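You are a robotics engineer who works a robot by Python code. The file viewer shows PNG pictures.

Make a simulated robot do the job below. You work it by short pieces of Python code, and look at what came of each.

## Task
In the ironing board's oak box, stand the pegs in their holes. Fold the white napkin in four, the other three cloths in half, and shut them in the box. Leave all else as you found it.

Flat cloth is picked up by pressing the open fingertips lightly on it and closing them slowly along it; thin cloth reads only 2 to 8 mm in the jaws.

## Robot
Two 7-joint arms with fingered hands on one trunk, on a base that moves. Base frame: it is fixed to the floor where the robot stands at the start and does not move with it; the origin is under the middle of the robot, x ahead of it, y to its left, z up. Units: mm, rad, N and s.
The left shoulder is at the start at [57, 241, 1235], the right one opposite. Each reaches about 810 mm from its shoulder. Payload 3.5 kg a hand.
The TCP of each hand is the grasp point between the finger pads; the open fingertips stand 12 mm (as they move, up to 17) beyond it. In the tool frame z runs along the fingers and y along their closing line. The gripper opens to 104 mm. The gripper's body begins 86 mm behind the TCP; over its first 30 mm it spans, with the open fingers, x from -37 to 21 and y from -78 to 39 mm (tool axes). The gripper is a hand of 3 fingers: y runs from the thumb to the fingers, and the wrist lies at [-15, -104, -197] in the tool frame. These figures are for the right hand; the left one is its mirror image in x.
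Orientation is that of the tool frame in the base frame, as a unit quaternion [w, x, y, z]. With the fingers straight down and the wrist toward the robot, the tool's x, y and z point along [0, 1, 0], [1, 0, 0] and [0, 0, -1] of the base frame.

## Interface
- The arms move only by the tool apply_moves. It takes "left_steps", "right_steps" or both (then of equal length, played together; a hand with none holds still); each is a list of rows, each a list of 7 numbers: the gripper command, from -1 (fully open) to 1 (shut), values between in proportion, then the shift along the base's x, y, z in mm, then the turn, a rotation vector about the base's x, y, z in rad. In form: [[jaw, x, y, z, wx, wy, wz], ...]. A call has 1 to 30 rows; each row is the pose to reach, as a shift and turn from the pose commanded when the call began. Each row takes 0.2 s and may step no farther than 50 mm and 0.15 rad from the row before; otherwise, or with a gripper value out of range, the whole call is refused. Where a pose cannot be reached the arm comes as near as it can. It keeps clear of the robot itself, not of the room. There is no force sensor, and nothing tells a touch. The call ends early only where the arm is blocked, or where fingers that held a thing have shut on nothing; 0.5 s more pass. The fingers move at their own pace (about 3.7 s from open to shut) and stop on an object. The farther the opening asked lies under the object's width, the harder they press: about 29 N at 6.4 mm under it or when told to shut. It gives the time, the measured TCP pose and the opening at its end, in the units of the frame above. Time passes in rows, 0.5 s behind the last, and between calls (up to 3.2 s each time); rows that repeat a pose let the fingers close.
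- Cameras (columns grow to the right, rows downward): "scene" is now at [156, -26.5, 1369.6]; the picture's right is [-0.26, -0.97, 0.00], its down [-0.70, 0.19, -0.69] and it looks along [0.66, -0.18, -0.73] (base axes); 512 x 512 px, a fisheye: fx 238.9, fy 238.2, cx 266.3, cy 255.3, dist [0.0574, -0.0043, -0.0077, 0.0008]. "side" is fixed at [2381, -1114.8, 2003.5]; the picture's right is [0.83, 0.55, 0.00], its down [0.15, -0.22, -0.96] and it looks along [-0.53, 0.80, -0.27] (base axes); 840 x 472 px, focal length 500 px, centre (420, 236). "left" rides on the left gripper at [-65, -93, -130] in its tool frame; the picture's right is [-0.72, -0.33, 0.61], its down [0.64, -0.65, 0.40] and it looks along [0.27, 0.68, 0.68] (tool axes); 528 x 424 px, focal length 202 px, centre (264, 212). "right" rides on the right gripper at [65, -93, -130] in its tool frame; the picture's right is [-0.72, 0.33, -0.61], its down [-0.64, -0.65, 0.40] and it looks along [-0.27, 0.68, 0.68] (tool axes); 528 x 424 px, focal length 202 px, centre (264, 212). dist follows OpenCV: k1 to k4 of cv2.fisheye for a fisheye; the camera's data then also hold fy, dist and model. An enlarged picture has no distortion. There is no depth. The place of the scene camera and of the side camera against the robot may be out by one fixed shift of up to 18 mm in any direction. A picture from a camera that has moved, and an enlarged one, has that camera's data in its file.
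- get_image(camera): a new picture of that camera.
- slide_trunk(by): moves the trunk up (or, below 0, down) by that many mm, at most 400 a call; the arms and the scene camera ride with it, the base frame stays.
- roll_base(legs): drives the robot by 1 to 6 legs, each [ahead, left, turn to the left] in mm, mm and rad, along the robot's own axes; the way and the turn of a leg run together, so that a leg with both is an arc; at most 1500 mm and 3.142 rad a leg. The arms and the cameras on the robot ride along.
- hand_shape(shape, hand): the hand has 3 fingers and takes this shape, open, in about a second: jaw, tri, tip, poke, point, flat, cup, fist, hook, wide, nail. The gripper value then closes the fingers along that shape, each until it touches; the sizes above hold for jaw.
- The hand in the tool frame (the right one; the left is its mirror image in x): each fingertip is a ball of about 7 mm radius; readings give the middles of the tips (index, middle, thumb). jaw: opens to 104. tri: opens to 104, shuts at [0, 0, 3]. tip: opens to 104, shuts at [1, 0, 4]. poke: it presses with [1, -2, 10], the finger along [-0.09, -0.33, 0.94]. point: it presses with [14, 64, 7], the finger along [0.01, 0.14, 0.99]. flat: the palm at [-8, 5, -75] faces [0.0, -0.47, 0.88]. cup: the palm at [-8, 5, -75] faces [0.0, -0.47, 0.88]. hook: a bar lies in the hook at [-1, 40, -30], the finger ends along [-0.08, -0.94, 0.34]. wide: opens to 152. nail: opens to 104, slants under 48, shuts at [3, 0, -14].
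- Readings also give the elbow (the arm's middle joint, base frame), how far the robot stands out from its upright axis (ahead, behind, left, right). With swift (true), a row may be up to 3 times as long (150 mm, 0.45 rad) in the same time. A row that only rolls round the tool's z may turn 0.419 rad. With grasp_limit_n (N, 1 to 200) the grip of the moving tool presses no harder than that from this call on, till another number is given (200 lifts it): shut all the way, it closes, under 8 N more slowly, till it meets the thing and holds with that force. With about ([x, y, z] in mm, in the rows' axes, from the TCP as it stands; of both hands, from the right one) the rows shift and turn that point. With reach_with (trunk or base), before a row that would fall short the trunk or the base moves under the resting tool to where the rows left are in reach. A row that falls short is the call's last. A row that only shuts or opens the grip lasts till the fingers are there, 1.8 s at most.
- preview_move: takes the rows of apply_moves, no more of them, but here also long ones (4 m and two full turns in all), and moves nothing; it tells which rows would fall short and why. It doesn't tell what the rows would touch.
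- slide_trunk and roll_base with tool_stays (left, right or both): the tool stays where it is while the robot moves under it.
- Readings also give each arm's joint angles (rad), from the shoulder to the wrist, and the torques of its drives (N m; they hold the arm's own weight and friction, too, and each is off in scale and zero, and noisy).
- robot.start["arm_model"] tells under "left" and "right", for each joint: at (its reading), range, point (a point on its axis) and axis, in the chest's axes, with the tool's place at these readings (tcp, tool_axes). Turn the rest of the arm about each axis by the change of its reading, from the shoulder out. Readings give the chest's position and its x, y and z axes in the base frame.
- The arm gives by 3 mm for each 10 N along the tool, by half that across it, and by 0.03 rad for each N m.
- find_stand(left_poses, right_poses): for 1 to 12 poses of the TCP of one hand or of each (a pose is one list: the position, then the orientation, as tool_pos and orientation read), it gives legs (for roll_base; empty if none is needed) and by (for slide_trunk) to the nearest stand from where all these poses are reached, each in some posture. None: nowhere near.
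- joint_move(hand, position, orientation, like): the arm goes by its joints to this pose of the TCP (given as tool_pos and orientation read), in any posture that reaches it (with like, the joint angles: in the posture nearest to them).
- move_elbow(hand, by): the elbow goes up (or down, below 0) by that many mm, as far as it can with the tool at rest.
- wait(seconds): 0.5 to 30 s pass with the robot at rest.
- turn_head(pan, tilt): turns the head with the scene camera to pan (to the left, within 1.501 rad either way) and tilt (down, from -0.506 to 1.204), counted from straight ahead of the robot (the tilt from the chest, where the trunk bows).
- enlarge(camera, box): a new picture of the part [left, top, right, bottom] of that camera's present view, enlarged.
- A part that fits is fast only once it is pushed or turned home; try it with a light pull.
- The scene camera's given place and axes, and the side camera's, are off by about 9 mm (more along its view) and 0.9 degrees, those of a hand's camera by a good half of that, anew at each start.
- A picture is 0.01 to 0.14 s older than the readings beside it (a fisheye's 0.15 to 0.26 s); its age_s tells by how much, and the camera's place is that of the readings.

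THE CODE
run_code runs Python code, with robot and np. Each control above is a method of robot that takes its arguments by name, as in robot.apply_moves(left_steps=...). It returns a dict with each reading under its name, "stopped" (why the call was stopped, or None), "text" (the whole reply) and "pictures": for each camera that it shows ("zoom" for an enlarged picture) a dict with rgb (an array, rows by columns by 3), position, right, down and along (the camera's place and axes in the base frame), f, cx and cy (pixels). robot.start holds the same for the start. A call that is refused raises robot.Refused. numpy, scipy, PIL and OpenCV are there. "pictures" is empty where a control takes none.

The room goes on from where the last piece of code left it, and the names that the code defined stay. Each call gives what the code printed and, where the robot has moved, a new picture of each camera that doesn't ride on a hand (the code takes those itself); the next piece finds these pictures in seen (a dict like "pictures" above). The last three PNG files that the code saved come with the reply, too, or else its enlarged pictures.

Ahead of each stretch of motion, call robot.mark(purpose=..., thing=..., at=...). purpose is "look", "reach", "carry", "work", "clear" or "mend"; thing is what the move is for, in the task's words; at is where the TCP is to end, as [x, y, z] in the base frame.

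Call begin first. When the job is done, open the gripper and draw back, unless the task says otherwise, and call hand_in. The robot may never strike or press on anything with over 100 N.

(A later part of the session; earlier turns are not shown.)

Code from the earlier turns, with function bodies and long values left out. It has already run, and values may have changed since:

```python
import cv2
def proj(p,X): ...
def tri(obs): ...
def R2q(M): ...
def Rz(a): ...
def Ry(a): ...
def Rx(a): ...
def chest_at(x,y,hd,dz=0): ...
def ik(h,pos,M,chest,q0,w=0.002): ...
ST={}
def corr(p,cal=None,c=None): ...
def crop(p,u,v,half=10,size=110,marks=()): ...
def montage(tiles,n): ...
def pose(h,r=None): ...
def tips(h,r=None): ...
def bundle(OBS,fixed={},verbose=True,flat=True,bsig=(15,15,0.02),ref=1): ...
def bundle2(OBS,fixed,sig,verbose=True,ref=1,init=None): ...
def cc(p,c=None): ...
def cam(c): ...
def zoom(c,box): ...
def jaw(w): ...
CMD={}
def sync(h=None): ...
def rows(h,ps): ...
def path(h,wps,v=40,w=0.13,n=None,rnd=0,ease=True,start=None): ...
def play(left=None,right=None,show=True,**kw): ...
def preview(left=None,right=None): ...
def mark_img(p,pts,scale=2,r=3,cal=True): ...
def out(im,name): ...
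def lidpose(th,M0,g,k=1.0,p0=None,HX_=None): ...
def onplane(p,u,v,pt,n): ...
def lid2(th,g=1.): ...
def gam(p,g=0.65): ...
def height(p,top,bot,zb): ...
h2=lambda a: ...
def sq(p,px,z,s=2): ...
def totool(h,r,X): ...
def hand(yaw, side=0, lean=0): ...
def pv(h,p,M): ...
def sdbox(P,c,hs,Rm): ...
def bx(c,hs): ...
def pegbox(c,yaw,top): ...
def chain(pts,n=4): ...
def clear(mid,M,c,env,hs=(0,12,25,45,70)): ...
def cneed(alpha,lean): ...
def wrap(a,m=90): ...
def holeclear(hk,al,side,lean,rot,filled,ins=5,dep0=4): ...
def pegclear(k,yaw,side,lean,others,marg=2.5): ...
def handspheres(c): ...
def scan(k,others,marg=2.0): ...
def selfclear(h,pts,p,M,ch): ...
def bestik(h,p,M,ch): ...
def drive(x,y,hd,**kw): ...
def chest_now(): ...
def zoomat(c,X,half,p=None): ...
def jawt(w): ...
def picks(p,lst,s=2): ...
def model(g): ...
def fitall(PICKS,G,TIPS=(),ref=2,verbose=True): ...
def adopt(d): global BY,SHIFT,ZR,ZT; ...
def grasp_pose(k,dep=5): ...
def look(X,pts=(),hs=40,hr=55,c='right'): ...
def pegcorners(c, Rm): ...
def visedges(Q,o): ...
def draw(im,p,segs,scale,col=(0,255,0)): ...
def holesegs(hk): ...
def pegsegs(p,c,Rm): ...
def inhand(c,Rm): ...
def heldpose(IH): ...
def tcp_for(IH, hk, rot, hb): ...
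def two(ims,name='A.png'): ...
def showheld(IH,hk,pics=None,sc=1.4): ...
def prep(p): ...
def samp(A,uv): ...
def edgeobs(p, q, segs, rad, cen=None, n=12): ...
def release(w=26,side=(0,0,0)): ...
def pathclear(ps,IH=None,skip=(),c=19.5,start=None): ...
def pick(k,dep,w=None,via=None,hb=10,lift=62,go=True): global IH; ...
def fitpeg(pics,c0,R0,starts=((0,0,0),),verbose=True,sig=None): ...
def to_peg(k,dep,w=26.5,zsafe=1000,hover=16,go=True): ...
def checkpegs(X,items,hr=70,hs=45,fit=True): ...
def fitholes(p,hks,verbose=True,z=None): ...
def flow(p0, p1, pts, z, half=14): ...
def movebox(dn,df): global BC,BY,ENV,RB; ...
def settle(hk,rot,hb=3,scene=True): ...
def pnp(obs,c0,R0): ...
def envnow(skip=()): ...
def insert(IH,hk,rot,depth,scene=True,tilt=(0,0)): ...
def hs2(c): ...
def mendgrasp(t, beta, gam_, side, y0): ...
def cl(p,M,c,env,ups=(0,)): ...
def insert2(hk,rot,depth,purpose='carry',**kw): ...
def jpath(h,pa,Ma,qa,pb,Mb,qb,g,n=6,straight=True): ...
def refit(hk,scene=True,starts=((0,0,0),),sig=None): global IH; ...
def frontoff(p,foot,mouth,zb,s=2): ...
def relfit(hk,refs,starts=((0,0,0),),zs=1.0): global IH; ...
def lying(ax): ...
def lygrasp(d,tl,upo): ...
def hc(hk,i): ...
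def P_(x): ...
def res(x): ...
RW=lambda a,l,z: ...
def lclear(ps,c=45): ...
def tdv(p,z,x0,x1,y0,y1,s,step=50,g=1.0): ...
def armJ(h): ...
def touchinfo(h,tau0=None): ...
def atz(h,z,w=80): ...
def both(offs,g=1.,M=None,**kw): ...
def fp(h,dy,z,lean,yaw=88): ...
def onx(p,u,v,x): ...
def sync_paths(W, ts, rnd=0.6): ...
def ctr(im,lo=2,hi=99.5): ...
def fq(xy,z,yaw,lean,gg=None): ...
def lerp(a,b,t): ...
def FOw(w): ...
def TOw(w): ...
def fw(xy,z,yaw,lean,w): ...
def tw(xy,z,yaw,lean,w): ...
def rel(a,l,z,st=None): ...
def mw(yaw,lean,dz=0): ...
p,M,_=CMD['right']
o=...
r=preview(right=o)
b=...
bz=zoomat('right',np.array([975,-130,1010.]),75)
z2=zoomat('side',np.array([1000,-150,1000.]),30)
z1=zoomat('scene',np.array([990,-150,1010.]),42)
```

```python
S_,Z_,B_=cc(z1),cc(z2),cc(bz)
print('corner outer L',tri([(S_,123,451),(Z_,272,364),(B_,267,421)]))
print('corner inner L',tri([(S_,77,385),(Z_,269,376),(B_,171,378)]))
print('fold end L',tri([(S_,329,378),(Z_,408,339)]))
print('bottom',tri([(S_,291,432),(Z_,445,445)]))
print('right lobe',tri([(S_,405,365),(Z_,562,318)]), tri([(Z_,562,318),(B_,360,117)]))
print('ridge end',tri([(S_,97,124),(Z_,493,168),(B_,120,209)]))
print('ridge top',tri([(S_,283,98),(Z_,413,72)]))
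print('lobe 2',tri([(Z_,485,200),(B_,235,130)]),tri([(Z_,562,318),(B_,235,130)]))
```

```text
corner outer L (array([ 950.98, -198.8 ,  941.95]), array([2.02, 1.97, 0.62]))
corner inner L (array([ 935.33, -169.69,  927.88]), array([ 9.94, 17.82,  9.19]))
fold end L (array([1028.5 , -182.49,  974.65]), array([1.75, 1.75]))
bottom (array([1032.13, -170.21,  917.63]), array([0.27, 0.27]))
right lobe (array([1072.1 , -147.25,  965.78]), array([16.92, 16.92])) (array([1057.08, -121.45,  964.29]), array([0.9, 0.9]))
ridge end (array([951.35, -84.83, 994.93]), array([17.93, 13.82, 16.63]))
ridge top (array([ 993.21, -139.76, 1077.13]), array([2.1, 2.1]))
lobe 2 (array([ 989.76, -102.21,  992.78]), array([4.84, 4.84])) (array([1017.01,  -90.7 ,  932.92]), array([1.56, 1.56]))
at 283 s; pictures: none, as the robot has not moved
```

```python
print([ (np.round(e[0]),np.round(e[2]) if len(e)>2 else None) for e in envnow()][:30])
def Mt(yaw,tx,ty):   # yaw, then the hand's top tilted toward +x by tx and toward +y by ty (deg)
    return Ry(np.radians(tx))@Rx(-np.radians(ty))@hand(yaw)
for yaw,tx,ty in[(60,15,0),(60,15,15),(65,10,12),(70,8,12),(75,5,10)]:
    wp=[[np.array(p,float),Mt(yaw,tx,ty*k),1.] for p,k in[((530,-60,1130),0),((530,-70,1070),0),((545,-170,965),.5),((552,-225,925),.9),((556,-252,903),1)]]
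    print(yaw,tx,ty); pathclear(wp,c=8,start=wp[0])
for stand in[(620,-655,np.radians(105)),(640,-655,np.radians(100)),(600,-655,np.radians(95))]:
    q=np.array(ST['right_joint angles']); print(stand)
    for w in wp:
        q,e,er,pts=ik('right',w[0],Mt(65,10,6),chest_at(*stand),q); print('  ',q,round(e,1),round(er,3),pts[3].round(0))
```

```text
[(array([ 436., -148.,  928.]), array([[ 1.,  0.,  0.],
       [-0.,  1.,  0.],
       [ 0.,  0.,  1.]])), (array([ 616., -154.,  928.]), array([[ 1.,  0.,  0.],
       [-0.,  1.,  0.],
       [ 0.,  0.,  1.]])), (array([532.,  30., 928.]), array([[ 1.,  0.,  0.],
       [-0.,  1.,  0.],
       [ 0.,  0.,  1.]])), (array([ 520., -332.,  928.]), array([[ 1.,  0.,  0.],
       [-0.,  1.,  0.],
       [ 0.,  0.,  1.]])), (array([531.,   3., 912.]), array([[ 1.,  0.,  0.],
       [-0.,  1.,  0.],
       [ 0.,  0.,  1.]])), (array([ 521., -306.,  912.]), array([[ 1.,  0.,  0.],
       [-0.,  1.,  0.],
       [ 0.,  0.,  1.]])), (array([ 416., -147., 1076.]), array([[-0.,  0., -1.],
       [ 0.,  1.,  0.],
       [ 1.,  0., -0.]])), (array([ 583., -304.,  946.]), array([[ 1.,  0.,  0.],
       [-0.,  1., -0.],
       [-0.,  0.,  1.]])), (array([594.,  -3., 946.]), array([[ 1.,  0.,  0.],
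       [-0.,  1., -0.],
       [-0.,  0.,  1.]])), (array([ 542., -303.,  946.]), array([[ 1.,  0.,  0.],
       [-0.,  1., -0.],
       [-0.,  0.,  1.]])), (array([ 500., -301.,  946.]), array([[ 1.,  0.,  0.],
       [-0.,  1., -0.],
       [-0.,  0.,  1.]])), (array([ 457., -301.,  946.]), array([[ 1.,  0.,  0.],
       [-0.,  1., -0.],
       [-0.,  0.,  1.]])), (array([468.,   1., 946.]), array([[ 1.,  0.,  0.],
       [-0.,  1., -0.],
       [-0.,  0.,  1.]])), (array([510.,  -0., 946.]), array([[ 1.,  0.,  0.],
       [-0.,  1., -0.],
       [-0.,  0.,  1.]])), (array([552.,  -2., 946.]), array([[ 1.,  0.,  0.],
       [-0.,  1., -0.],
       [-0.,  0.,  1.]]))]
60 15 0
clear hand [103.  58.  27.   6.  -4.] min -4.3
60 15 15
clear hand [103.  58.  27.   6.  -2.] min -1.9
65 10 12
clear hand [98. 47. 32. 13.  5.] min 4.8
70 8 12
clear hand [95. 45. 33. 17.  6.] min 6.0
75 5 10
clear hand [90. 41. 31. 23.  4.] min 3.8
(620, -655, np.float64(1.8325957145940461))
   [ 2.08  0.17 -1.89  1.21  1.54 -1.44  1.73] 0.0 0.0 [ 789. -260. 1346.]
   [ 2.01  0.19 -1.94  1.32  1.47 -1.37  1.86] 0.0 0.0 [ 793. -251. 1323.]
   [ 1.9   0.24 -2.03  1.78  1.25 -1.35  2.34] 0.0 0.0 [ 806. -241. 1288.]
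   [ 1.83  0.2  -2.07  1.93  1.14 -1.39  2.56] 0.0 0.0 [ 795. -239. 1266.]
   [ 1.78  0.17 -2.1   1.99  1.09 -1.41  2.67] 0.0 0.0 [ 786. -239. 1251.]
(640, -655, np.float64(1.7453292519943295))
   [ 2.04 -0.05 -1.87  0.95  1.57 -1.43  1.62] 0.0 0.0 [ 775. -286. 1334.]
   [ 1.97 -0.02 -1.92  1.09  1.51 -1.35  1.75] 0.0 0.0 [ 783. -276. 1312.]
   [ 1.88  0.06 -2.02  1.61  1.3  -1.31  2.26] 0.0 0.0 [ 807. -264. 1285.]
   [ 1.83  0.03 -2.07  1.77  1.2  -1.34  2.48] 0.0 0.0 [ 800. -263. 1268.]
   [ 1.79  0.01 -2.1   1.84  1.15 -1.36  2.59] 0.0 0.0 [ 793. -264. 1254.]
(600, -655, np.float64(1.6580627893946132))
   [ 2.01 -0.05 -1.79  0.97  1.5  -1.44  1.57] 0.0 0.0 [ 768. -296. 1327.]
   [ 1.93 -0.01 -1.84  1.11  1.44 -1.37  1.7 ] 0.0 0.0 [ 778. -287. 1304.]
   [ 1.83  0.1  -1.95  1.64  1.22 -1.35  2.19] 0.0 0.0 [ 812. -277. 1271.]
   [ 1.77  0.09 -2.    1.82  1.11 -1.38  2.4 ] 0.0 0.0 [ 810. -275. 1251.]
   [ 1.73  0.08 -2.04  1.89  1.05 -1.41  2.51] 0.0 0.0 [ 806. -275. 1237.]
at 283 s; pictures: none, as the robot has not moved
```

```python
BS=(620,-655,np.radians(105))
x0,y0,h0=ST['robot x, y, heading']
def pre(p,M,st):   # pose now that becomes (p,M) after driving to st
    x0,y0,h0=ST['robot x, y, heading']; R=Rz(h0-st[2]); return [np.array([x0,y0,0])+R@(np.array(p,float)-[st[0],st[1],0]),R@M]
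pm=pre((545,-75,1178),Mt(66,8,0),BS); print(pm[0])
o=path('right',[[pm[0],pm[1],1.]],v=16,w=.08)
r=preview(right=o)
if 'every row' in r['text']:
    robot.mark(purpose='carry',thing='white napkin',at=[556.,-245.,903.])
    play(right=o)
    z2=zoomat('side',pm[0]-[0,0,90],36); out(z2['rgb'],'B.png')
    z1=zoomat('scene',pm[0]-[0,0,90],50); out(z1['rgb'],'C.png')
```

```text
[ 931.59  -88.9  1178.  ]
every row is in reach
right fingertips at the last pose, as now bent (base frame): [[936.0, -80.0, 1174.0], [941.0, -95.0, 1176.0], [932.0, -92.0, 1177.0]]
t 285.7 right [ 931.   -88.4 1177.9] err [-0.59  0.5  -0.1 ] [-0.2 -0.1  0. ] w 0.0 q [2.194, 0.208, -1.869, 1.354, 1.503, -1.52, 1.806] elb [1124.0, -353.0, 1377.0] chest [836.1, -626.7, 1237.0]
at 286 s; pictures: scene, side, B.png, C.png
```

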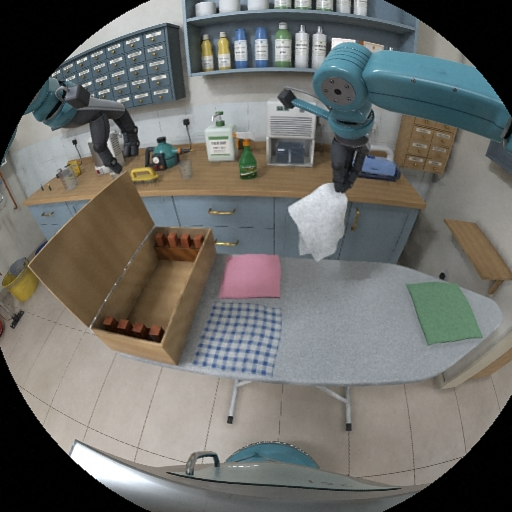

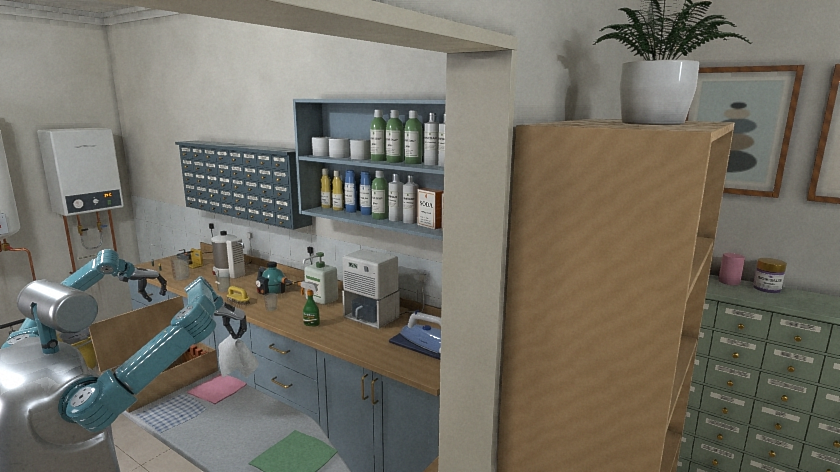

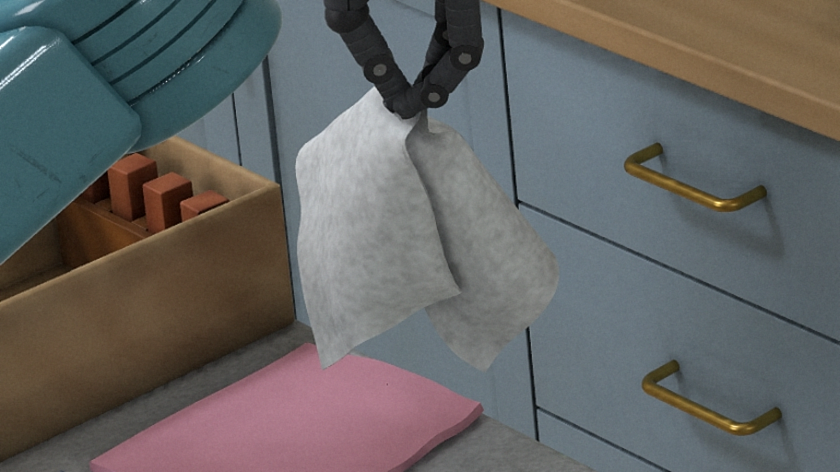

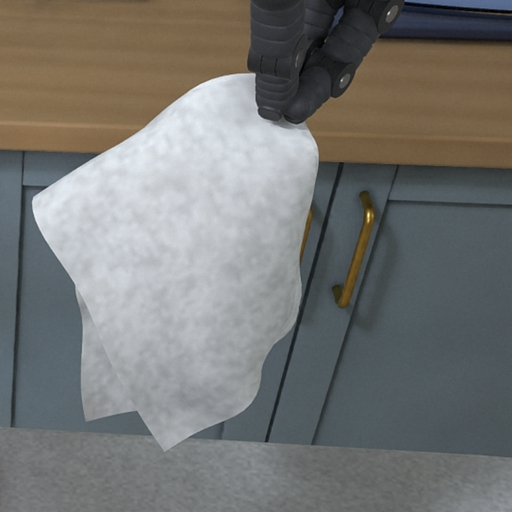

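```python
drive(*BS)
X=pose('right')[0]
z2=zoomat('side',X-[0,0,110],40); out(z2['rgb'],'B.png')
z1=zoomat('scene',X-[0,0,110],70); out(z1['rgb'],'C.png')
b=cam('right'); l=cam('left'); two([b['rgb'],l['rgb']],'A.png')
```

```text
t 288.5 stopped None base [623.7, -654.5, 1.829]
  left [203.4, -245.1, 1264.4] [-0.011, -0.132, 0.986, 0.102] w 37.5 q [1.801, 1.073, -0.998, 1.96, 1.239, -1.614, 0.791] elb [90.0, -569.0, 1271.0]
  right [545.6, -74.8, 1178.4] [-0.068, 0.207, 0.976, -0.015] w 0.0 q [2.194, 0.209, -1.868, 1.358, 1.503, -1.52, 1.81] elb [808.0, -270.0, 1377.0]
at 290 s; pictures: scene, side, B.png, C.png, A.png
```

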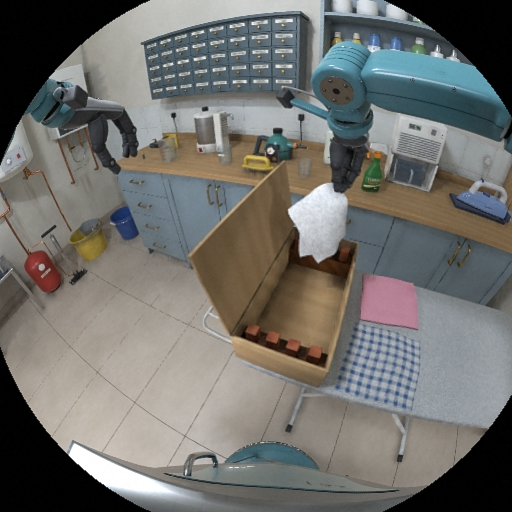

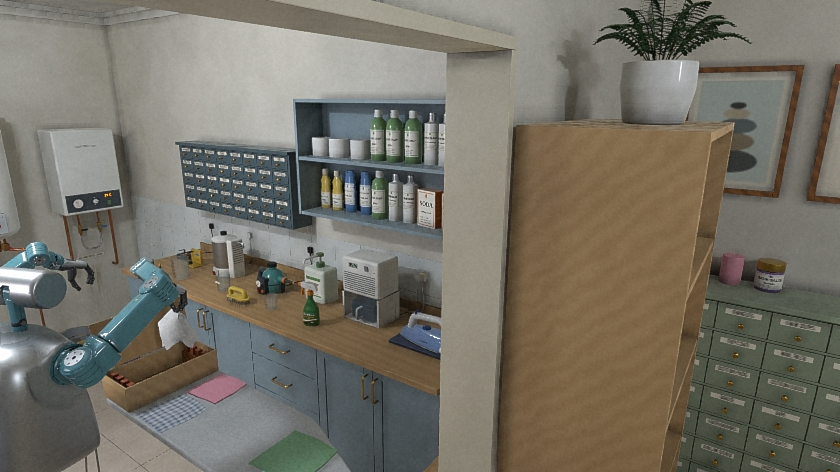

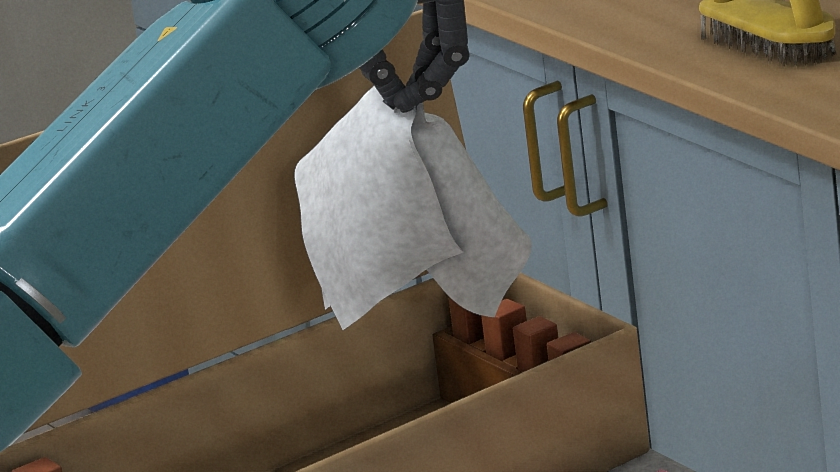

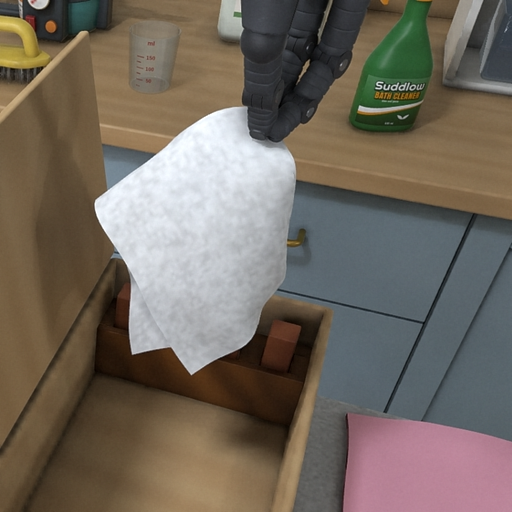

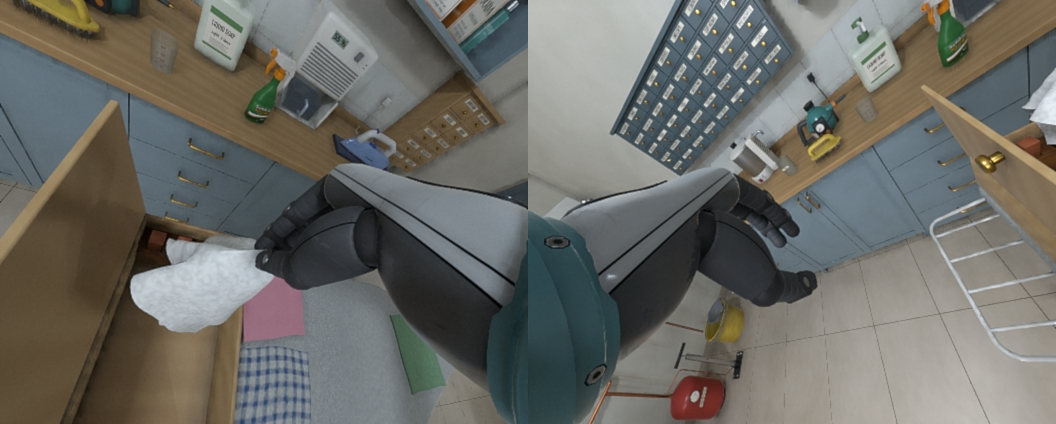

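```python
S_,Z_,B_=cc(z1),cc(z2),cc(b)
print('outer corner',tri([(S_,191,374),(Z_,343,330)]))
print('inner corner',tri([(S_,132,355),(Z_,326,309)]))
print('fold end L',tri([(S_,285,278),(Z_,463,253)]))
print('ridge end',tri([(S_,95,205),(Z_,296,168),(B_,132,280)]))
lz=zoomat('left',X-[0,0,120],40); out(lz['rgb'],'A.png')
bz=zoomat('right',X-[20,0,110],70); out(ctr(bz['rgb']),'B.png')
# box check
for P in[(613,-282,977),(613,-20,977)]: print(proj(S_,np.array(P,float)))
print('rim corner far front',tri([(S_,333,310),(Z_,637,327)]))
```

```text
outer corner (array([ 539.1 , -132.39, 1021.04]), array([0.69, 0.69]))
inner corner (array([ 496.92, -121.12, 1017.32]), array([1.49, 1.49]))
fold end L (array([ 581.84,  -66.27, 1063.36]), array([1.06, 1.06]))
ridge end (array([ 455.64,  -97.98, 1109.8 ]), array([3.22, 7.4 , 4.82]))
[[256.79 651.92]]
[[309.74 342.86]]
rim corner far front (array([626.27,  28.12, 976.94]), array([0.69, 0.69]))
at 290 s; pictures: A.png, B.png
```

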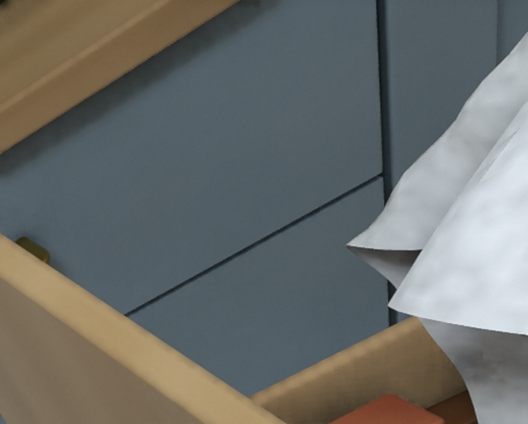

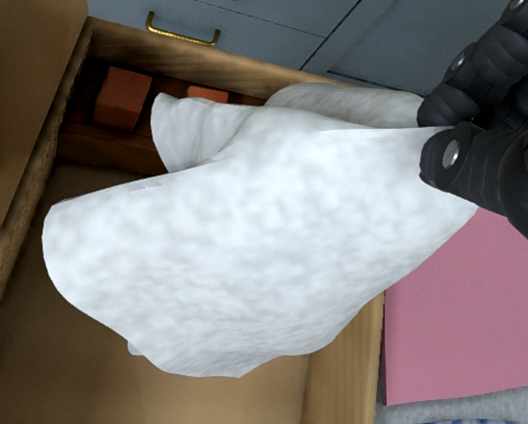

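```python
W={'right':[[np.array(p,float),Mt(yw,tx,ty),1.] for p,yw,tx,ty in[((548,-45,1125),66,7,-8),((548,-33,1068),66,7,-12),((549,-62,1028),66,7,-10),((551,-170,955),68,7,0),((553,-225,922),70,7,8),((554,-247,905),70,7,12)]]}
o=sync_paths(W,[4,8,11,19,23,26],rnd=.6)
c,_=pathclear(o['right'],c=8)
r=preview(**o)
if 'every row' in r['text'] and c>3:
    play(**o)
    X=np.array([527,-160,895.])
    z1=zoomat('scene',X,62); out(z1['rgb'],'C.png')
    bz=zoomat('right',X,170); out(bz['rgb'],'A.png')
```

```text
clear hand [127. 125. 109.  94.  79.  65.  53.  43.  36.  34.  32.  32.  32.  31.  31.  31.  31.  29.  26.  23.  20.  18.  16.  13.  12.  11.] min 11.0
every row is in reach
right fingertips at the last pose, as now bent (base frame): [[554.0, -238.0, 899.0], [564.0, -249.0, 903.0], [556.0, -250.0, 904.0]]
t 295.8 right [ 553.  -247.2  905.7] err [-1.  -0.2  0.7] [-0.2  0.2 -0.1] w 0.0 q [1.7, 0.23, -1.981, 1.916, 1.122, -1.438, 2.403] elb [806.0, -235.0, 1230.0] chest [614.1, -616.6, 1236.0]
at 296 s; pictures: scene, side, C.png, A.png
```

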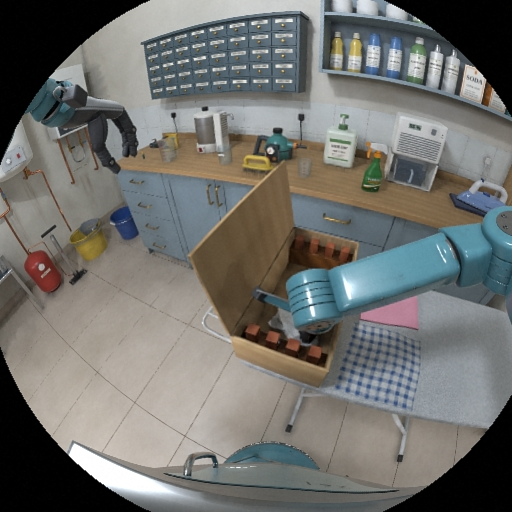

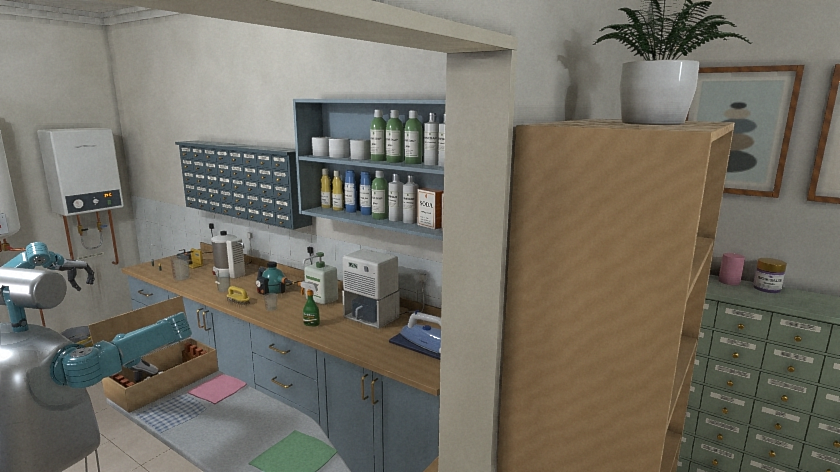

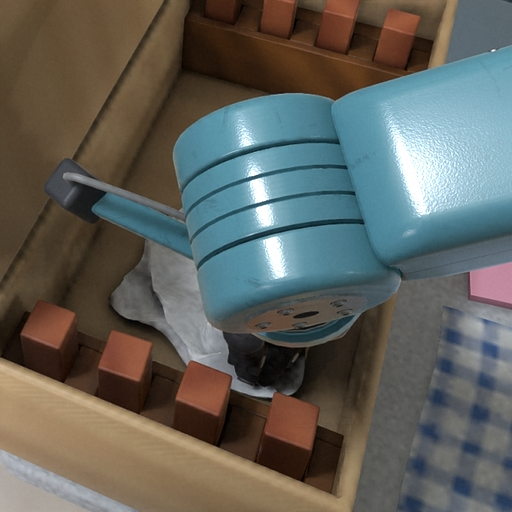

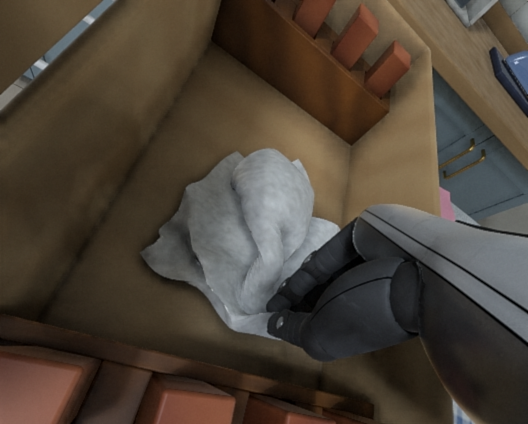

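```python
bz=zoomat('right',np.array([520,-175,895.]),105); im=ctr(bz['rgb'],30); out(cv2.resize(im,None,fx=1.8,fy=1.8,interpolation=cv2.INTER_CUBIC),'A.png')
out(tdv(bz,890,430,630,-290,-40,3.5,step=25,g=0.8),'B.png')
```

```text
at 296 s; pictures: A.png, B.png
```

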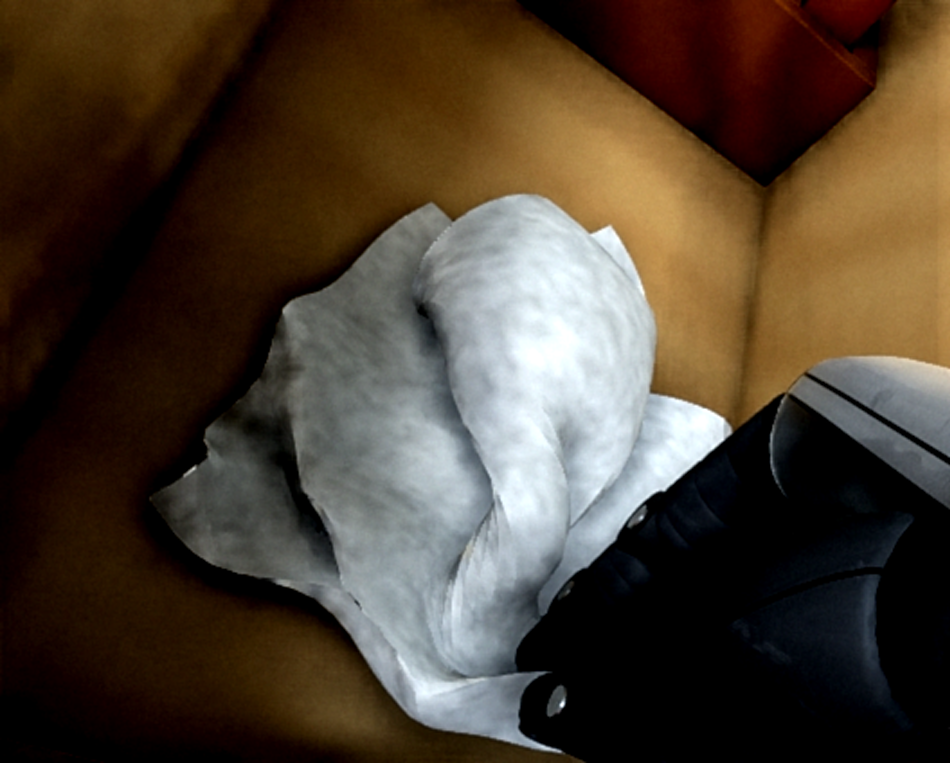

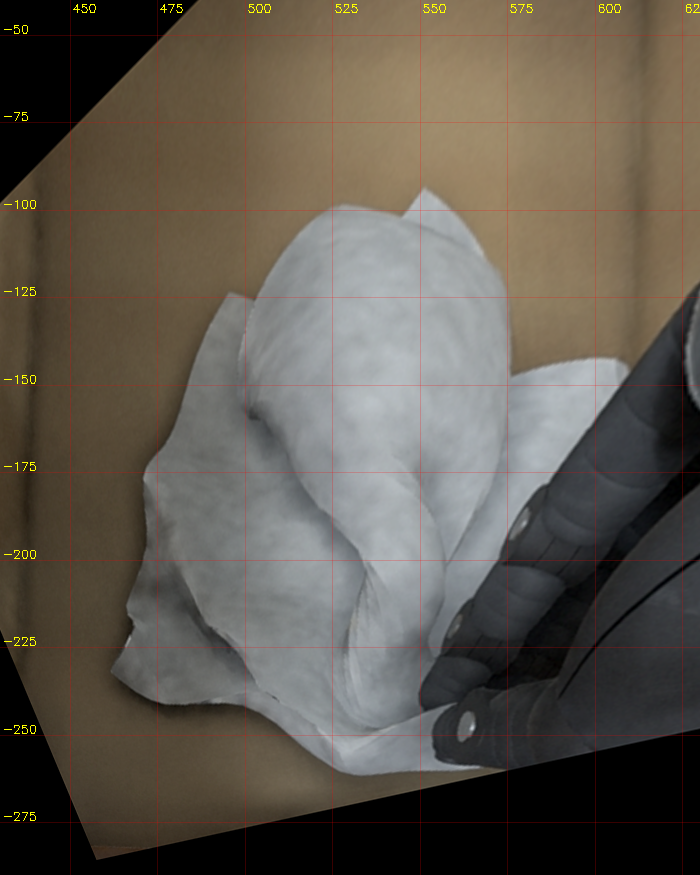

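```python
NS=(960,-690,np.radians(90))
# check postures needed later at that stand
q=np.array(ST['right_joint angles'])
for p,yw in[((1030,-100,1100),95),((1080,-200,900),98),((1060,-150,900),140),((1050,-120,892),180),((1080,-250,960),180),((1080,-350,900),180)]:
    q,e,er,pts=ik('right',np.array(p,float),hand(yw),chest_at(*NS),q); print(p,yw,q,round(e,1),round(er,3),pts[3].round(0))
q=np.array(ST['left_joint angles'])
for p,yw in[((900,-150,1100),60),((1080,-110,950),20),((1080,-110,892),0)]:
    q,e,er,pts=ik('left',np.array(p,float),hand(yw),chest_at(*NS),q); print(p,yw,q,round(e,1),round(er,3),pts[3].round(0))
```

```text
(1030, -100, 1100) 95 [ 1.93  0.4  -1.73  1.53  1.23 -1.21  1.14] 0.0 0.0 [1291. -352. 1303.]
(1080, -200, 900) 98 [ 1.55  0.65 -1.89  1.97  0.63 -1.11  1.51] 0.0 0.0 [1361. -379. 1193.]
(1060, -150, 900) 140 [ 1.52  0.62 -1.8   1.57  1.32 -0.61  0.18] 0.0 0.0 [1353. -375. 1188.]
(1050, -120, 892) 180 [ 1.43  0.34 -1.62  0.88  2.1  -1.04 -1.26] 0.0 0.0 [1273. -348. 1161.]
(1080, -250, 960) 180 [ 1.57  0.81 -1.69  1.8   1.89 -0.88 -0.76] 0.0 0.0 [1400. -406. 1208.]
(1080, -350, 900) 180 [ 1.43  0.95 -1.79  2.14  1.5  -0.7  -0.47] 0.0 0.0 [1429. -442. 1180.]
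(900, -150, 1100) 60 [ 1.6   0.52 -1.27  1.73  1.15 -1.33  0.67] 0.0 0.0 [ 595. -357. 1223.]
(1080, -110, 950) 20 [ 1.38 -0.19 -1.19  0.62  1.37 -1.01 -0.56] 0.0 0.0 [ 804. -351. 1160.]
(1080, -110, 892) 0 [ 1.36 -0.35 -1.16  0.2   1.62 -1.02 -1.25] 14.8 0.075 [ 847. -368. 1160.]
at 296 s; pictures: none, as the robot has not moved
```

```python
for bx,by in[(760,-720),(820,-720),(880,-720),(820,-760),(880,-760),(940,-760),(820,-690)]:
    st=(bx,by,np.radians(90)); q=np.array([1.55,0.65,-1.89,1.97,0.63,-1.11,1.51]); print(st[:2])
    for p,ln in[((1030,-330,960),25),((1030,-378,878),55),((1030,-330,980),35),((1030,-230,1020),10),((1030,-100,905),-10)]:
        q,e,er,pts=ik('right',np.array(p,float),hand(90,0,ln),chest_at(*st),q); print('  ',ln,q,round(e,1),round(er,3),'elb',pts[3].round(0),'wr',pts[5].round(0))
ps=cam('scene')
out(tdv(ps,880,800,1300,-420,60,1.8),'A.png')
```

```text
(760, -720)
   25 [ 1.84  1.29 -2.57  2.51 -0.36 -1.17  1.96] 18.8 0.038 elb [1286. -562. 1227.] wr [1058. -496. 1080.]
   55 [ 1.07  0.89 -2.55  2.1  -1.17 -1.96  2.29] 0.0 0.0 elb [1225. -510. 1100.] wr [1045. -599.  905.]
   35 [ 1.69  1.29 -2.57  2.51 -0.71 -1.32  2.06] 19.7 0.061 elb [1286. -565. 1212.] wr [1058. -521. 1056.]
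   10 [ 2.16  1.11 -2.29  2.26  0.68 -0.98  1.49] 0.0 0.0 elb [1261. -518. 1290.] wr [1045. -367. 1196.]
   -10 [ 1.73  0.6  -2.12  1.21  1.46 -0.73  0.76] 0.0 0.0 elb [1151. -400. 1235.] wr [1045. -169. 1117.]
(820, -720)
   25 [ 1.74  0.84 -2.49  2.51 -0.2  -1.57  2.14] 25.3 0.018 elb [1274. -448. 1226.] wr [1043. -492. 1074.]
   55 [ 0.97  0.75 -2.41  2.11 -1.14 -2.01  2.12] 0.0 0.0 elb [1251. -498. 1066.] wr [1045. -599.  905.]
   35 [ 1.64  0.78 -2.57  2.51 -0.49 -1.81  2.18] 24.5 0.067 elb [1262. -438. 1203.] wr [1043. -520. 1049.]
   10 [ 2.11  0.9  -2.23  2.27  0.67 -1.09  1.69] 0.0 0.0 elb [1282. -468. 1306.] wr [1045. -367. 1196.]
   -10 [ 1.7   0.5  -2.06  1.22  1.36 -0.8   0.91] 0.0 0.0 elb [1182. -385. 1229.] wr [1045. -169. 1117.]
(880, -720)
   25 [ 1.56  0.63 -2.22  2.51 -0.03 -1.81  2.07] 11.6 0.021 elb [1280. -409. 1189.] wr [1036. -501. 1086.]
   55 [ 0.86  0.6  -2.25  2.08 -1.13 -2.01  1.96] 0.0 0.0 elb [1273. -497. 1032.] wr [1045. -599.  906.]
   35 [ 1.45  0.61 -2.24  2.51 -0.33 -1.98  2.  ] 13.7 0.04 elb [1274. -413. 1158.] wr [1034. -524. 1066.]
   10 [ 1.74  0.78 -1.79  2.23  0.67 -1.37  1.61] 0.0 0.0 elb [1314. -429. 1243.] wr [1045. -367. 1196.]
   -10 [ 1.5   0.42 -1.67  1.19  1.1  -1.04  0.93] 0.0 0.0 elb [1217. -380. 1181.] wr [1045. -169. 1117.]
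(820, -760)
   25 [ 1.51  1.03 -2.07  2.49 -0.12 -1.43  1.84] 0.0 0.0 elb [1307. -531. 1192.] wr [1045. -508. 1095.]
   55 [ 1.    0.78 -2.31  2.07 -1.08 -1.87  2.15] 0.0 0.0 elb [1257. -536. 1076.] wr [1045. -599.  905.]
   35 [ 1.62  0.95 -2.32  2.51 -0.35 -1.58  2.  ] 2.5 0.004 elb [1294. -512. 1205.] wr [1045. -527. 1079.]
   10 [ 1.93  0.89 -2.02  2.1   0.72 -1.08  1.52] 0.0 0.0 elb [1279. -497. 1276.] wr [1045. -367. 1196.]
   -10 [ 1.57  0.39 -1.83  0.9   1.39 -0.88  0.65] 0.0 0.0 elb [1150. -416. 1196.] wr [1045. -169. 1117.]
(880, -760)
   25 [ 1.42  0.78 -1.96  2.45 -0.05 -1.64  1.84] 0.0 0.0 elb [1315. -481. 1165.] wr [1045. -508. 1095.]
   55 [ 1.01  0.56 -2.31  2.04 -0.97 -2.    2.07] 0.0 0.0 elb [1262. -504. 1055.] wr [1045. -599.  905.]
   35 [ 1.38  0.77 -2.02  2.48 -0.29 -1.75  1.85] 0.0 0.0 elb [1311. -481. 1155.] wr [1045. -529. 1082.]
   10 [ 1.63  0.76 -1.65  2.07  0.67 -1.33  1.46] 0.0 0.0 elb [1307. -464. 1221.] wr [1045. -367. 1196.]
   -10 [ 1.43  0.27 -1.49  0.85  1.09 -1.04  0.69] 0.0 0.0 elb [1174. -413. 1164.] wr [1045. -169. 1117.]
(940, -760)
   25 [ 1.42  0.53 -1.93  2.36  0.05 -1.79  1.89] 0.0 0.0 elb [1309. -440. 1157.] wr [1045. -508. 1095.]
   55 [ 0.94  0.4  -2.2   1.96 -0.93 -2.01  1.96] 0.0 0.0 elb [1276. -502. 1029.] wr [1045. -599.  906.]
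   35 [ 1.22  0.55 -1.83  2.39 -0.28 -1.87  1.72] 0.0 0.0 elb [1315. -462. 1110.] wr [1045. -529. 1082.]
   10 [ 1.41  0.55 -1.39  1.99  0.57 -1.54  1.37] 0.0 0.0 elb [1314. -439. 1167.] wr [1045. -367. 1196.]
   -10 [ 1.35  0.09 -1.27  0.72  0.87 -1.12  0.67] 0.0 0.0 elb [1179. -412. 1148.] wr [1045. -169. 1117.]
(820, -690)
   25 [ 1.55  0.83 -2.48  2.51 -0.4  -1.72  2.13] 41.3 0.086 elb [1271. -421. 1185.] wr [1040. -495. 1046.]
   55 [ 0.84  0.79 -2.35  2.13 -1.27 -2.01  2.05] 0.0 0.0 elb [1259. -495. 1052.] wr [1045. -599.  905.]
   35 [ 1.47  0.77 -2.57  2.51 -0.69 -1.95  2.13] 33.0 0.125 elb [1259. -415. 1164.] wr [1041. -525. 1027.]
   10 [ 2.02  0.98 -2.12  2.38  0.64 -1.21  1.67] 0.0 0.0 elb [1298. -450. 1283.] wr [1045. -367. 1196.]
   -10 [ 1.68  0.6  -1.98  1.41  1.2  -0.88  1.03] 0.0 0.0 elb [1209. -369. 1224.] wr [1045. -169. 1117.]
at 296 s; pictures: A.png
```

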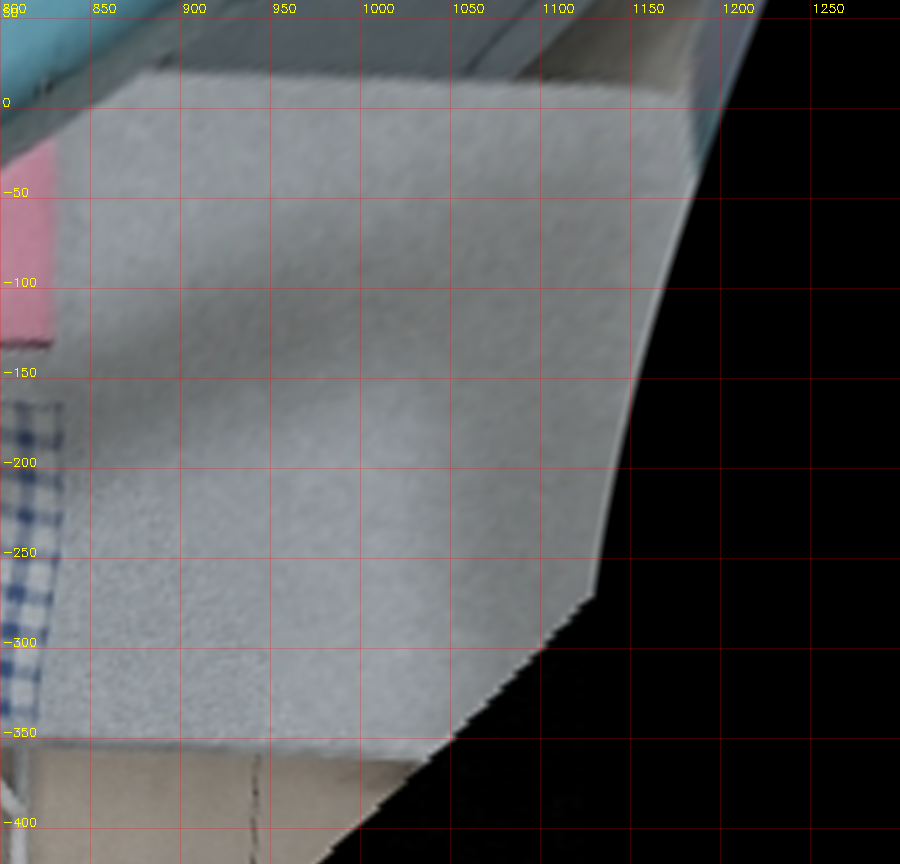

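```python
NS=(850,-735,np.radians(90))
W={'right':[[np.array(p,float),Mt(yw,tx,ty),1.] for p,yw,tx,ty in[((553,-222,935),70,7,8),((550,-165,1050),76,7,0),((552,-150,1182),92,5,0)]]}
o=sync_paths(W,[3,8,14],rnd=.6)
c,_=pathclear(o['right'],c=8)
r=preview(**o)
if 'every row' in r['text'] and c>3:
    robot.mark(purpose='mend',thing='white napkin',at=[1050.,-235.,903.])
    play(**o)
    z2=zoomat('side',pose('right')[0]-[0,0,110],40); out(z2['rgb'],'B.png')
```

```text
clear hand [ 12.  16.  19.  24.  34.  47.  52.  59.  73.  91. 111. 132. 138. 139.] min 12.3
every row is in reach
right fingertips at the last pose, as now bent (base frame): [[549.0, -140.0, 1177.0], [562.0, -148.0, 1180.0], [555.0, -152.0, 1181.0]]
t 299.4 right [ 551.3 -149.7 1182.9] err [-0.7  0.3  0.9] [0.  0.  0.2] w 0.0 q [2.183, 0.41, -1.698, 1.803, 1.388, -1.487, 1.644] elb [867.0, -266.0, 1371.0] chest [614.2, -616.7, 1236.5]
at 301 s; pictures: scene, side, B.png
```

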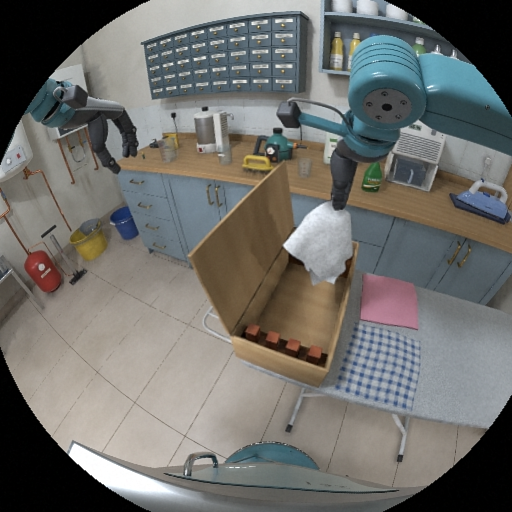

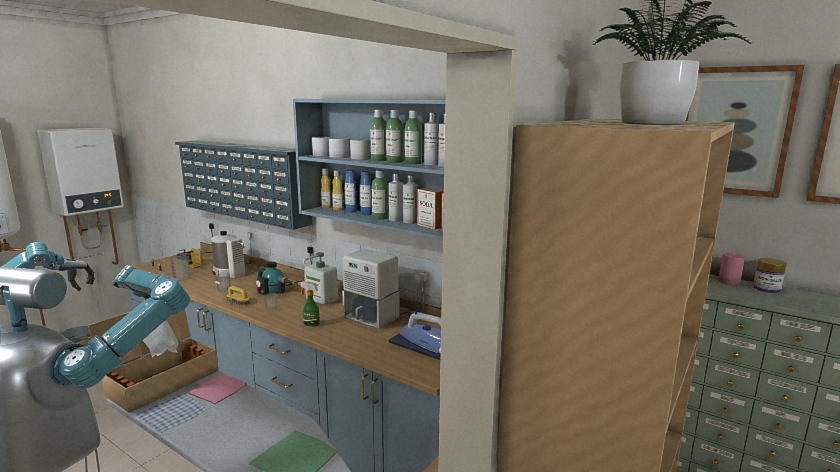

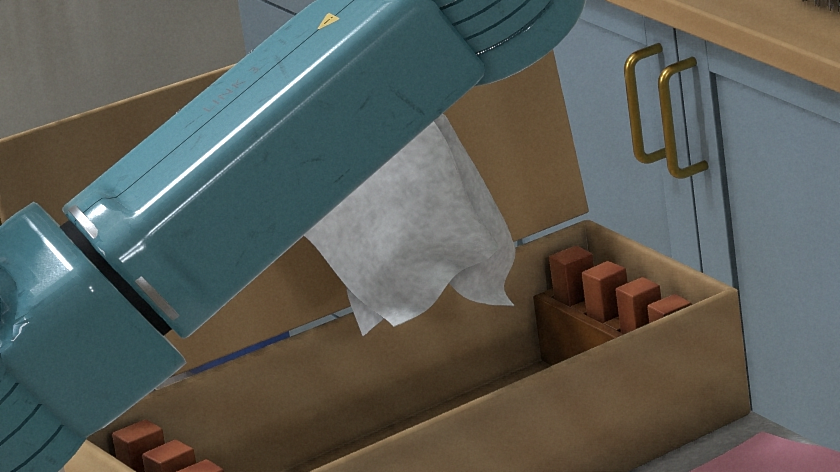

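```python
drive(*NS)
W={'right':[[np.array(p,float),hand(yw,0,ln),1.] for p,yw,ln in[((935,-130,1140),88,5),((950,-62,1075),95,10),((965,-88,1030),95,10),((1010,-168,955),95,5),((1040,-222,918),95,0),((1050,-240,903),95,0)]]}
o=sync_paths(W,[5,10,13,20,23,26],rnd=.6)
r=preview(**o)
if 'every row' in r['text']:
    play(**o)
    X=np.array([1010,-170,890.])
    z1=zoomat('scene',X,55); out(z1['rgb'],'C.png')
    bz=zoomat('right',X,150); out(bz['rgb'],'A.png'); z2=zoomat('side',X,28); out(z2['rgb'],'B.png')
```

```text
t 303.0 stopped None base [841.9, -733.5, 1.586]
  left [542.8, -231.6, 1264.1] [0.002, -0.006, 0.995, 0.103] w 37.5 q [1.803, 1.073, -0.997, 1.96, 1.241, -1.616, 0.791] elb [352.0, -516.0, 1271.0]
  right [904.3, -228.2, 1182.1] [-0.043, 0.109, 0.993, 0.006] w 0.0 q [2.183, 0.412, -1.7, 1.806, 1.386, -1.487, 1.648] elb [1181.0, -421.0, 1371.0]
every row is in reach
right fingertips at the last pose, as now bent (base frame): [[1048.0, -231.0, 899.0], [1061.0, -237.0, 902.0], [1054.0, -242.0, 902.0]]
t 309.3 right [1050.9 -240.4  904.1] err [ 0.9 -0.4  1.1] [ 0.1  0.2 -0.2] w 0.0 q [1.662, 0.873, -2.025, 2.023, 0.634, -0.974, 1.478] elb [1301.0, -460.0, 1218.0] chest [847.1, -695.5, 1235.7]
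at 309 s; pictures: scene, side, C.png, A.png, B.png
```

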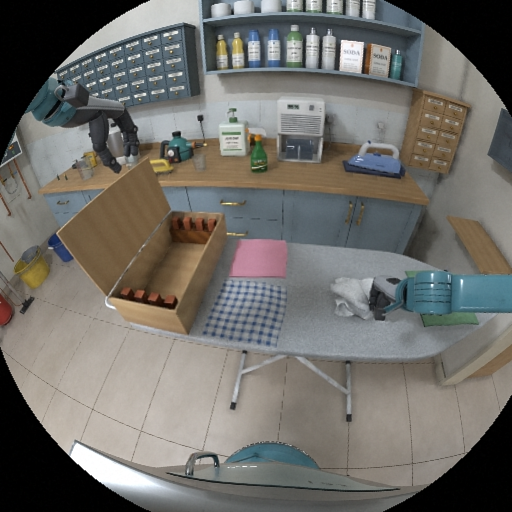

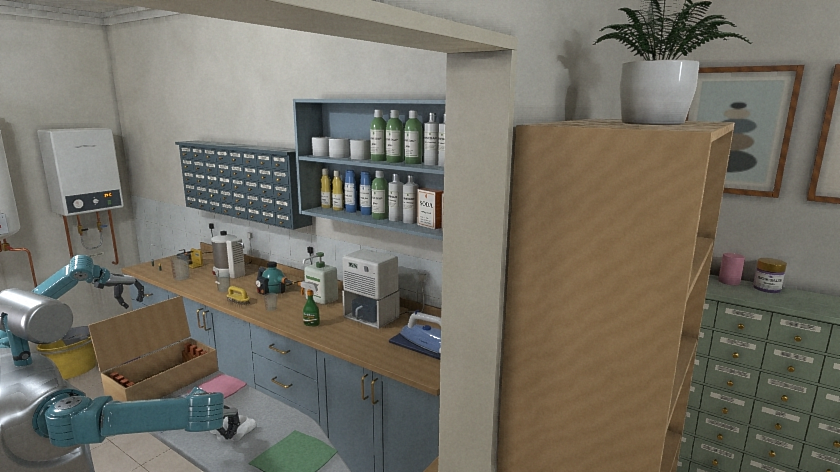

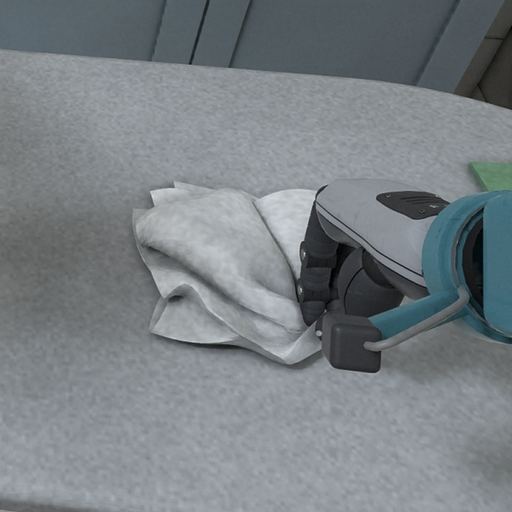

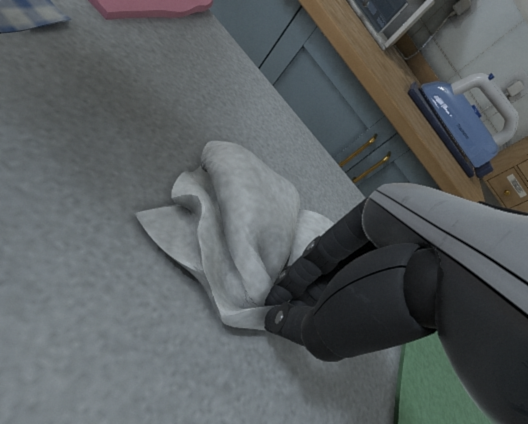

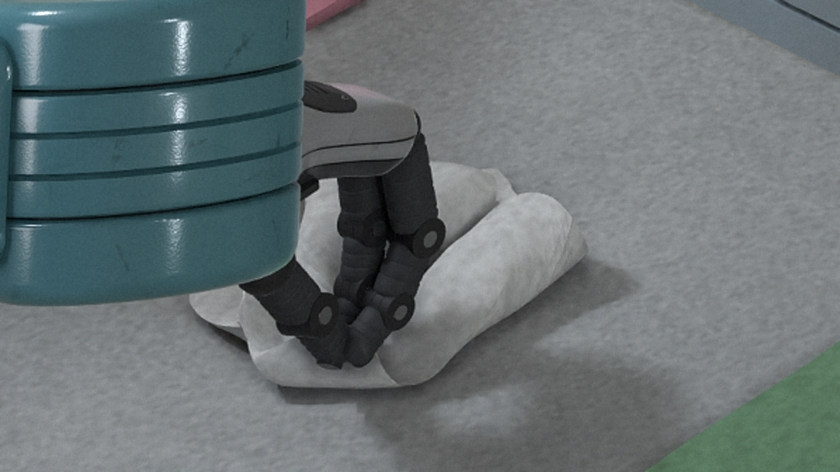

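```python
g=jaw(30)
play(right=[[CMD['right'][0].copy(),CMD['right'][1],g]])
W={'right':[[np.array([1052,-243,935.]),hand(95),jaw(40)],[np.array([1045,-215,985.]),hand(120),jaw(56)]]}
o=sync_paths(W,[3,8]); play(**o)
X=np.array([1010,-180,890.])
z1=zoomat('scene',X,42); out(z1['rgb'],'C.png')
bz=zoomat('right',X,95); out(bz['rgb'],'A.png'); z2=zoomat('side',X,24); out(z2['rgb'],'B.png')
```

```text
t 310.6 right [1050.9 -240.4  903.2] err [ 0.9 -0.4  0.2] [-0.   0.1 -0.2] w 34.5 q [1.66, 0.871, -2.025, 2.021, 0.632, -0.976, 1.478] elb [1301.0, -460.0, 1218.0] chest [847.2, -695.4, 1235.7]
t 312.7 right [1045.9 -215.2  985.2] err [ 0.9 -0.2  0.2] [0.1 0.  0. ] w 55.0 q [1.941, 0.913, -2.087, 1.918, 1.206, -0.674, 0.689] elb [1310.0, -473.0, 1274.0] chest [847.2, -695.4, 1235.8]
at 313 s; pictures: scene, side, C.png, A.png, B.png
```

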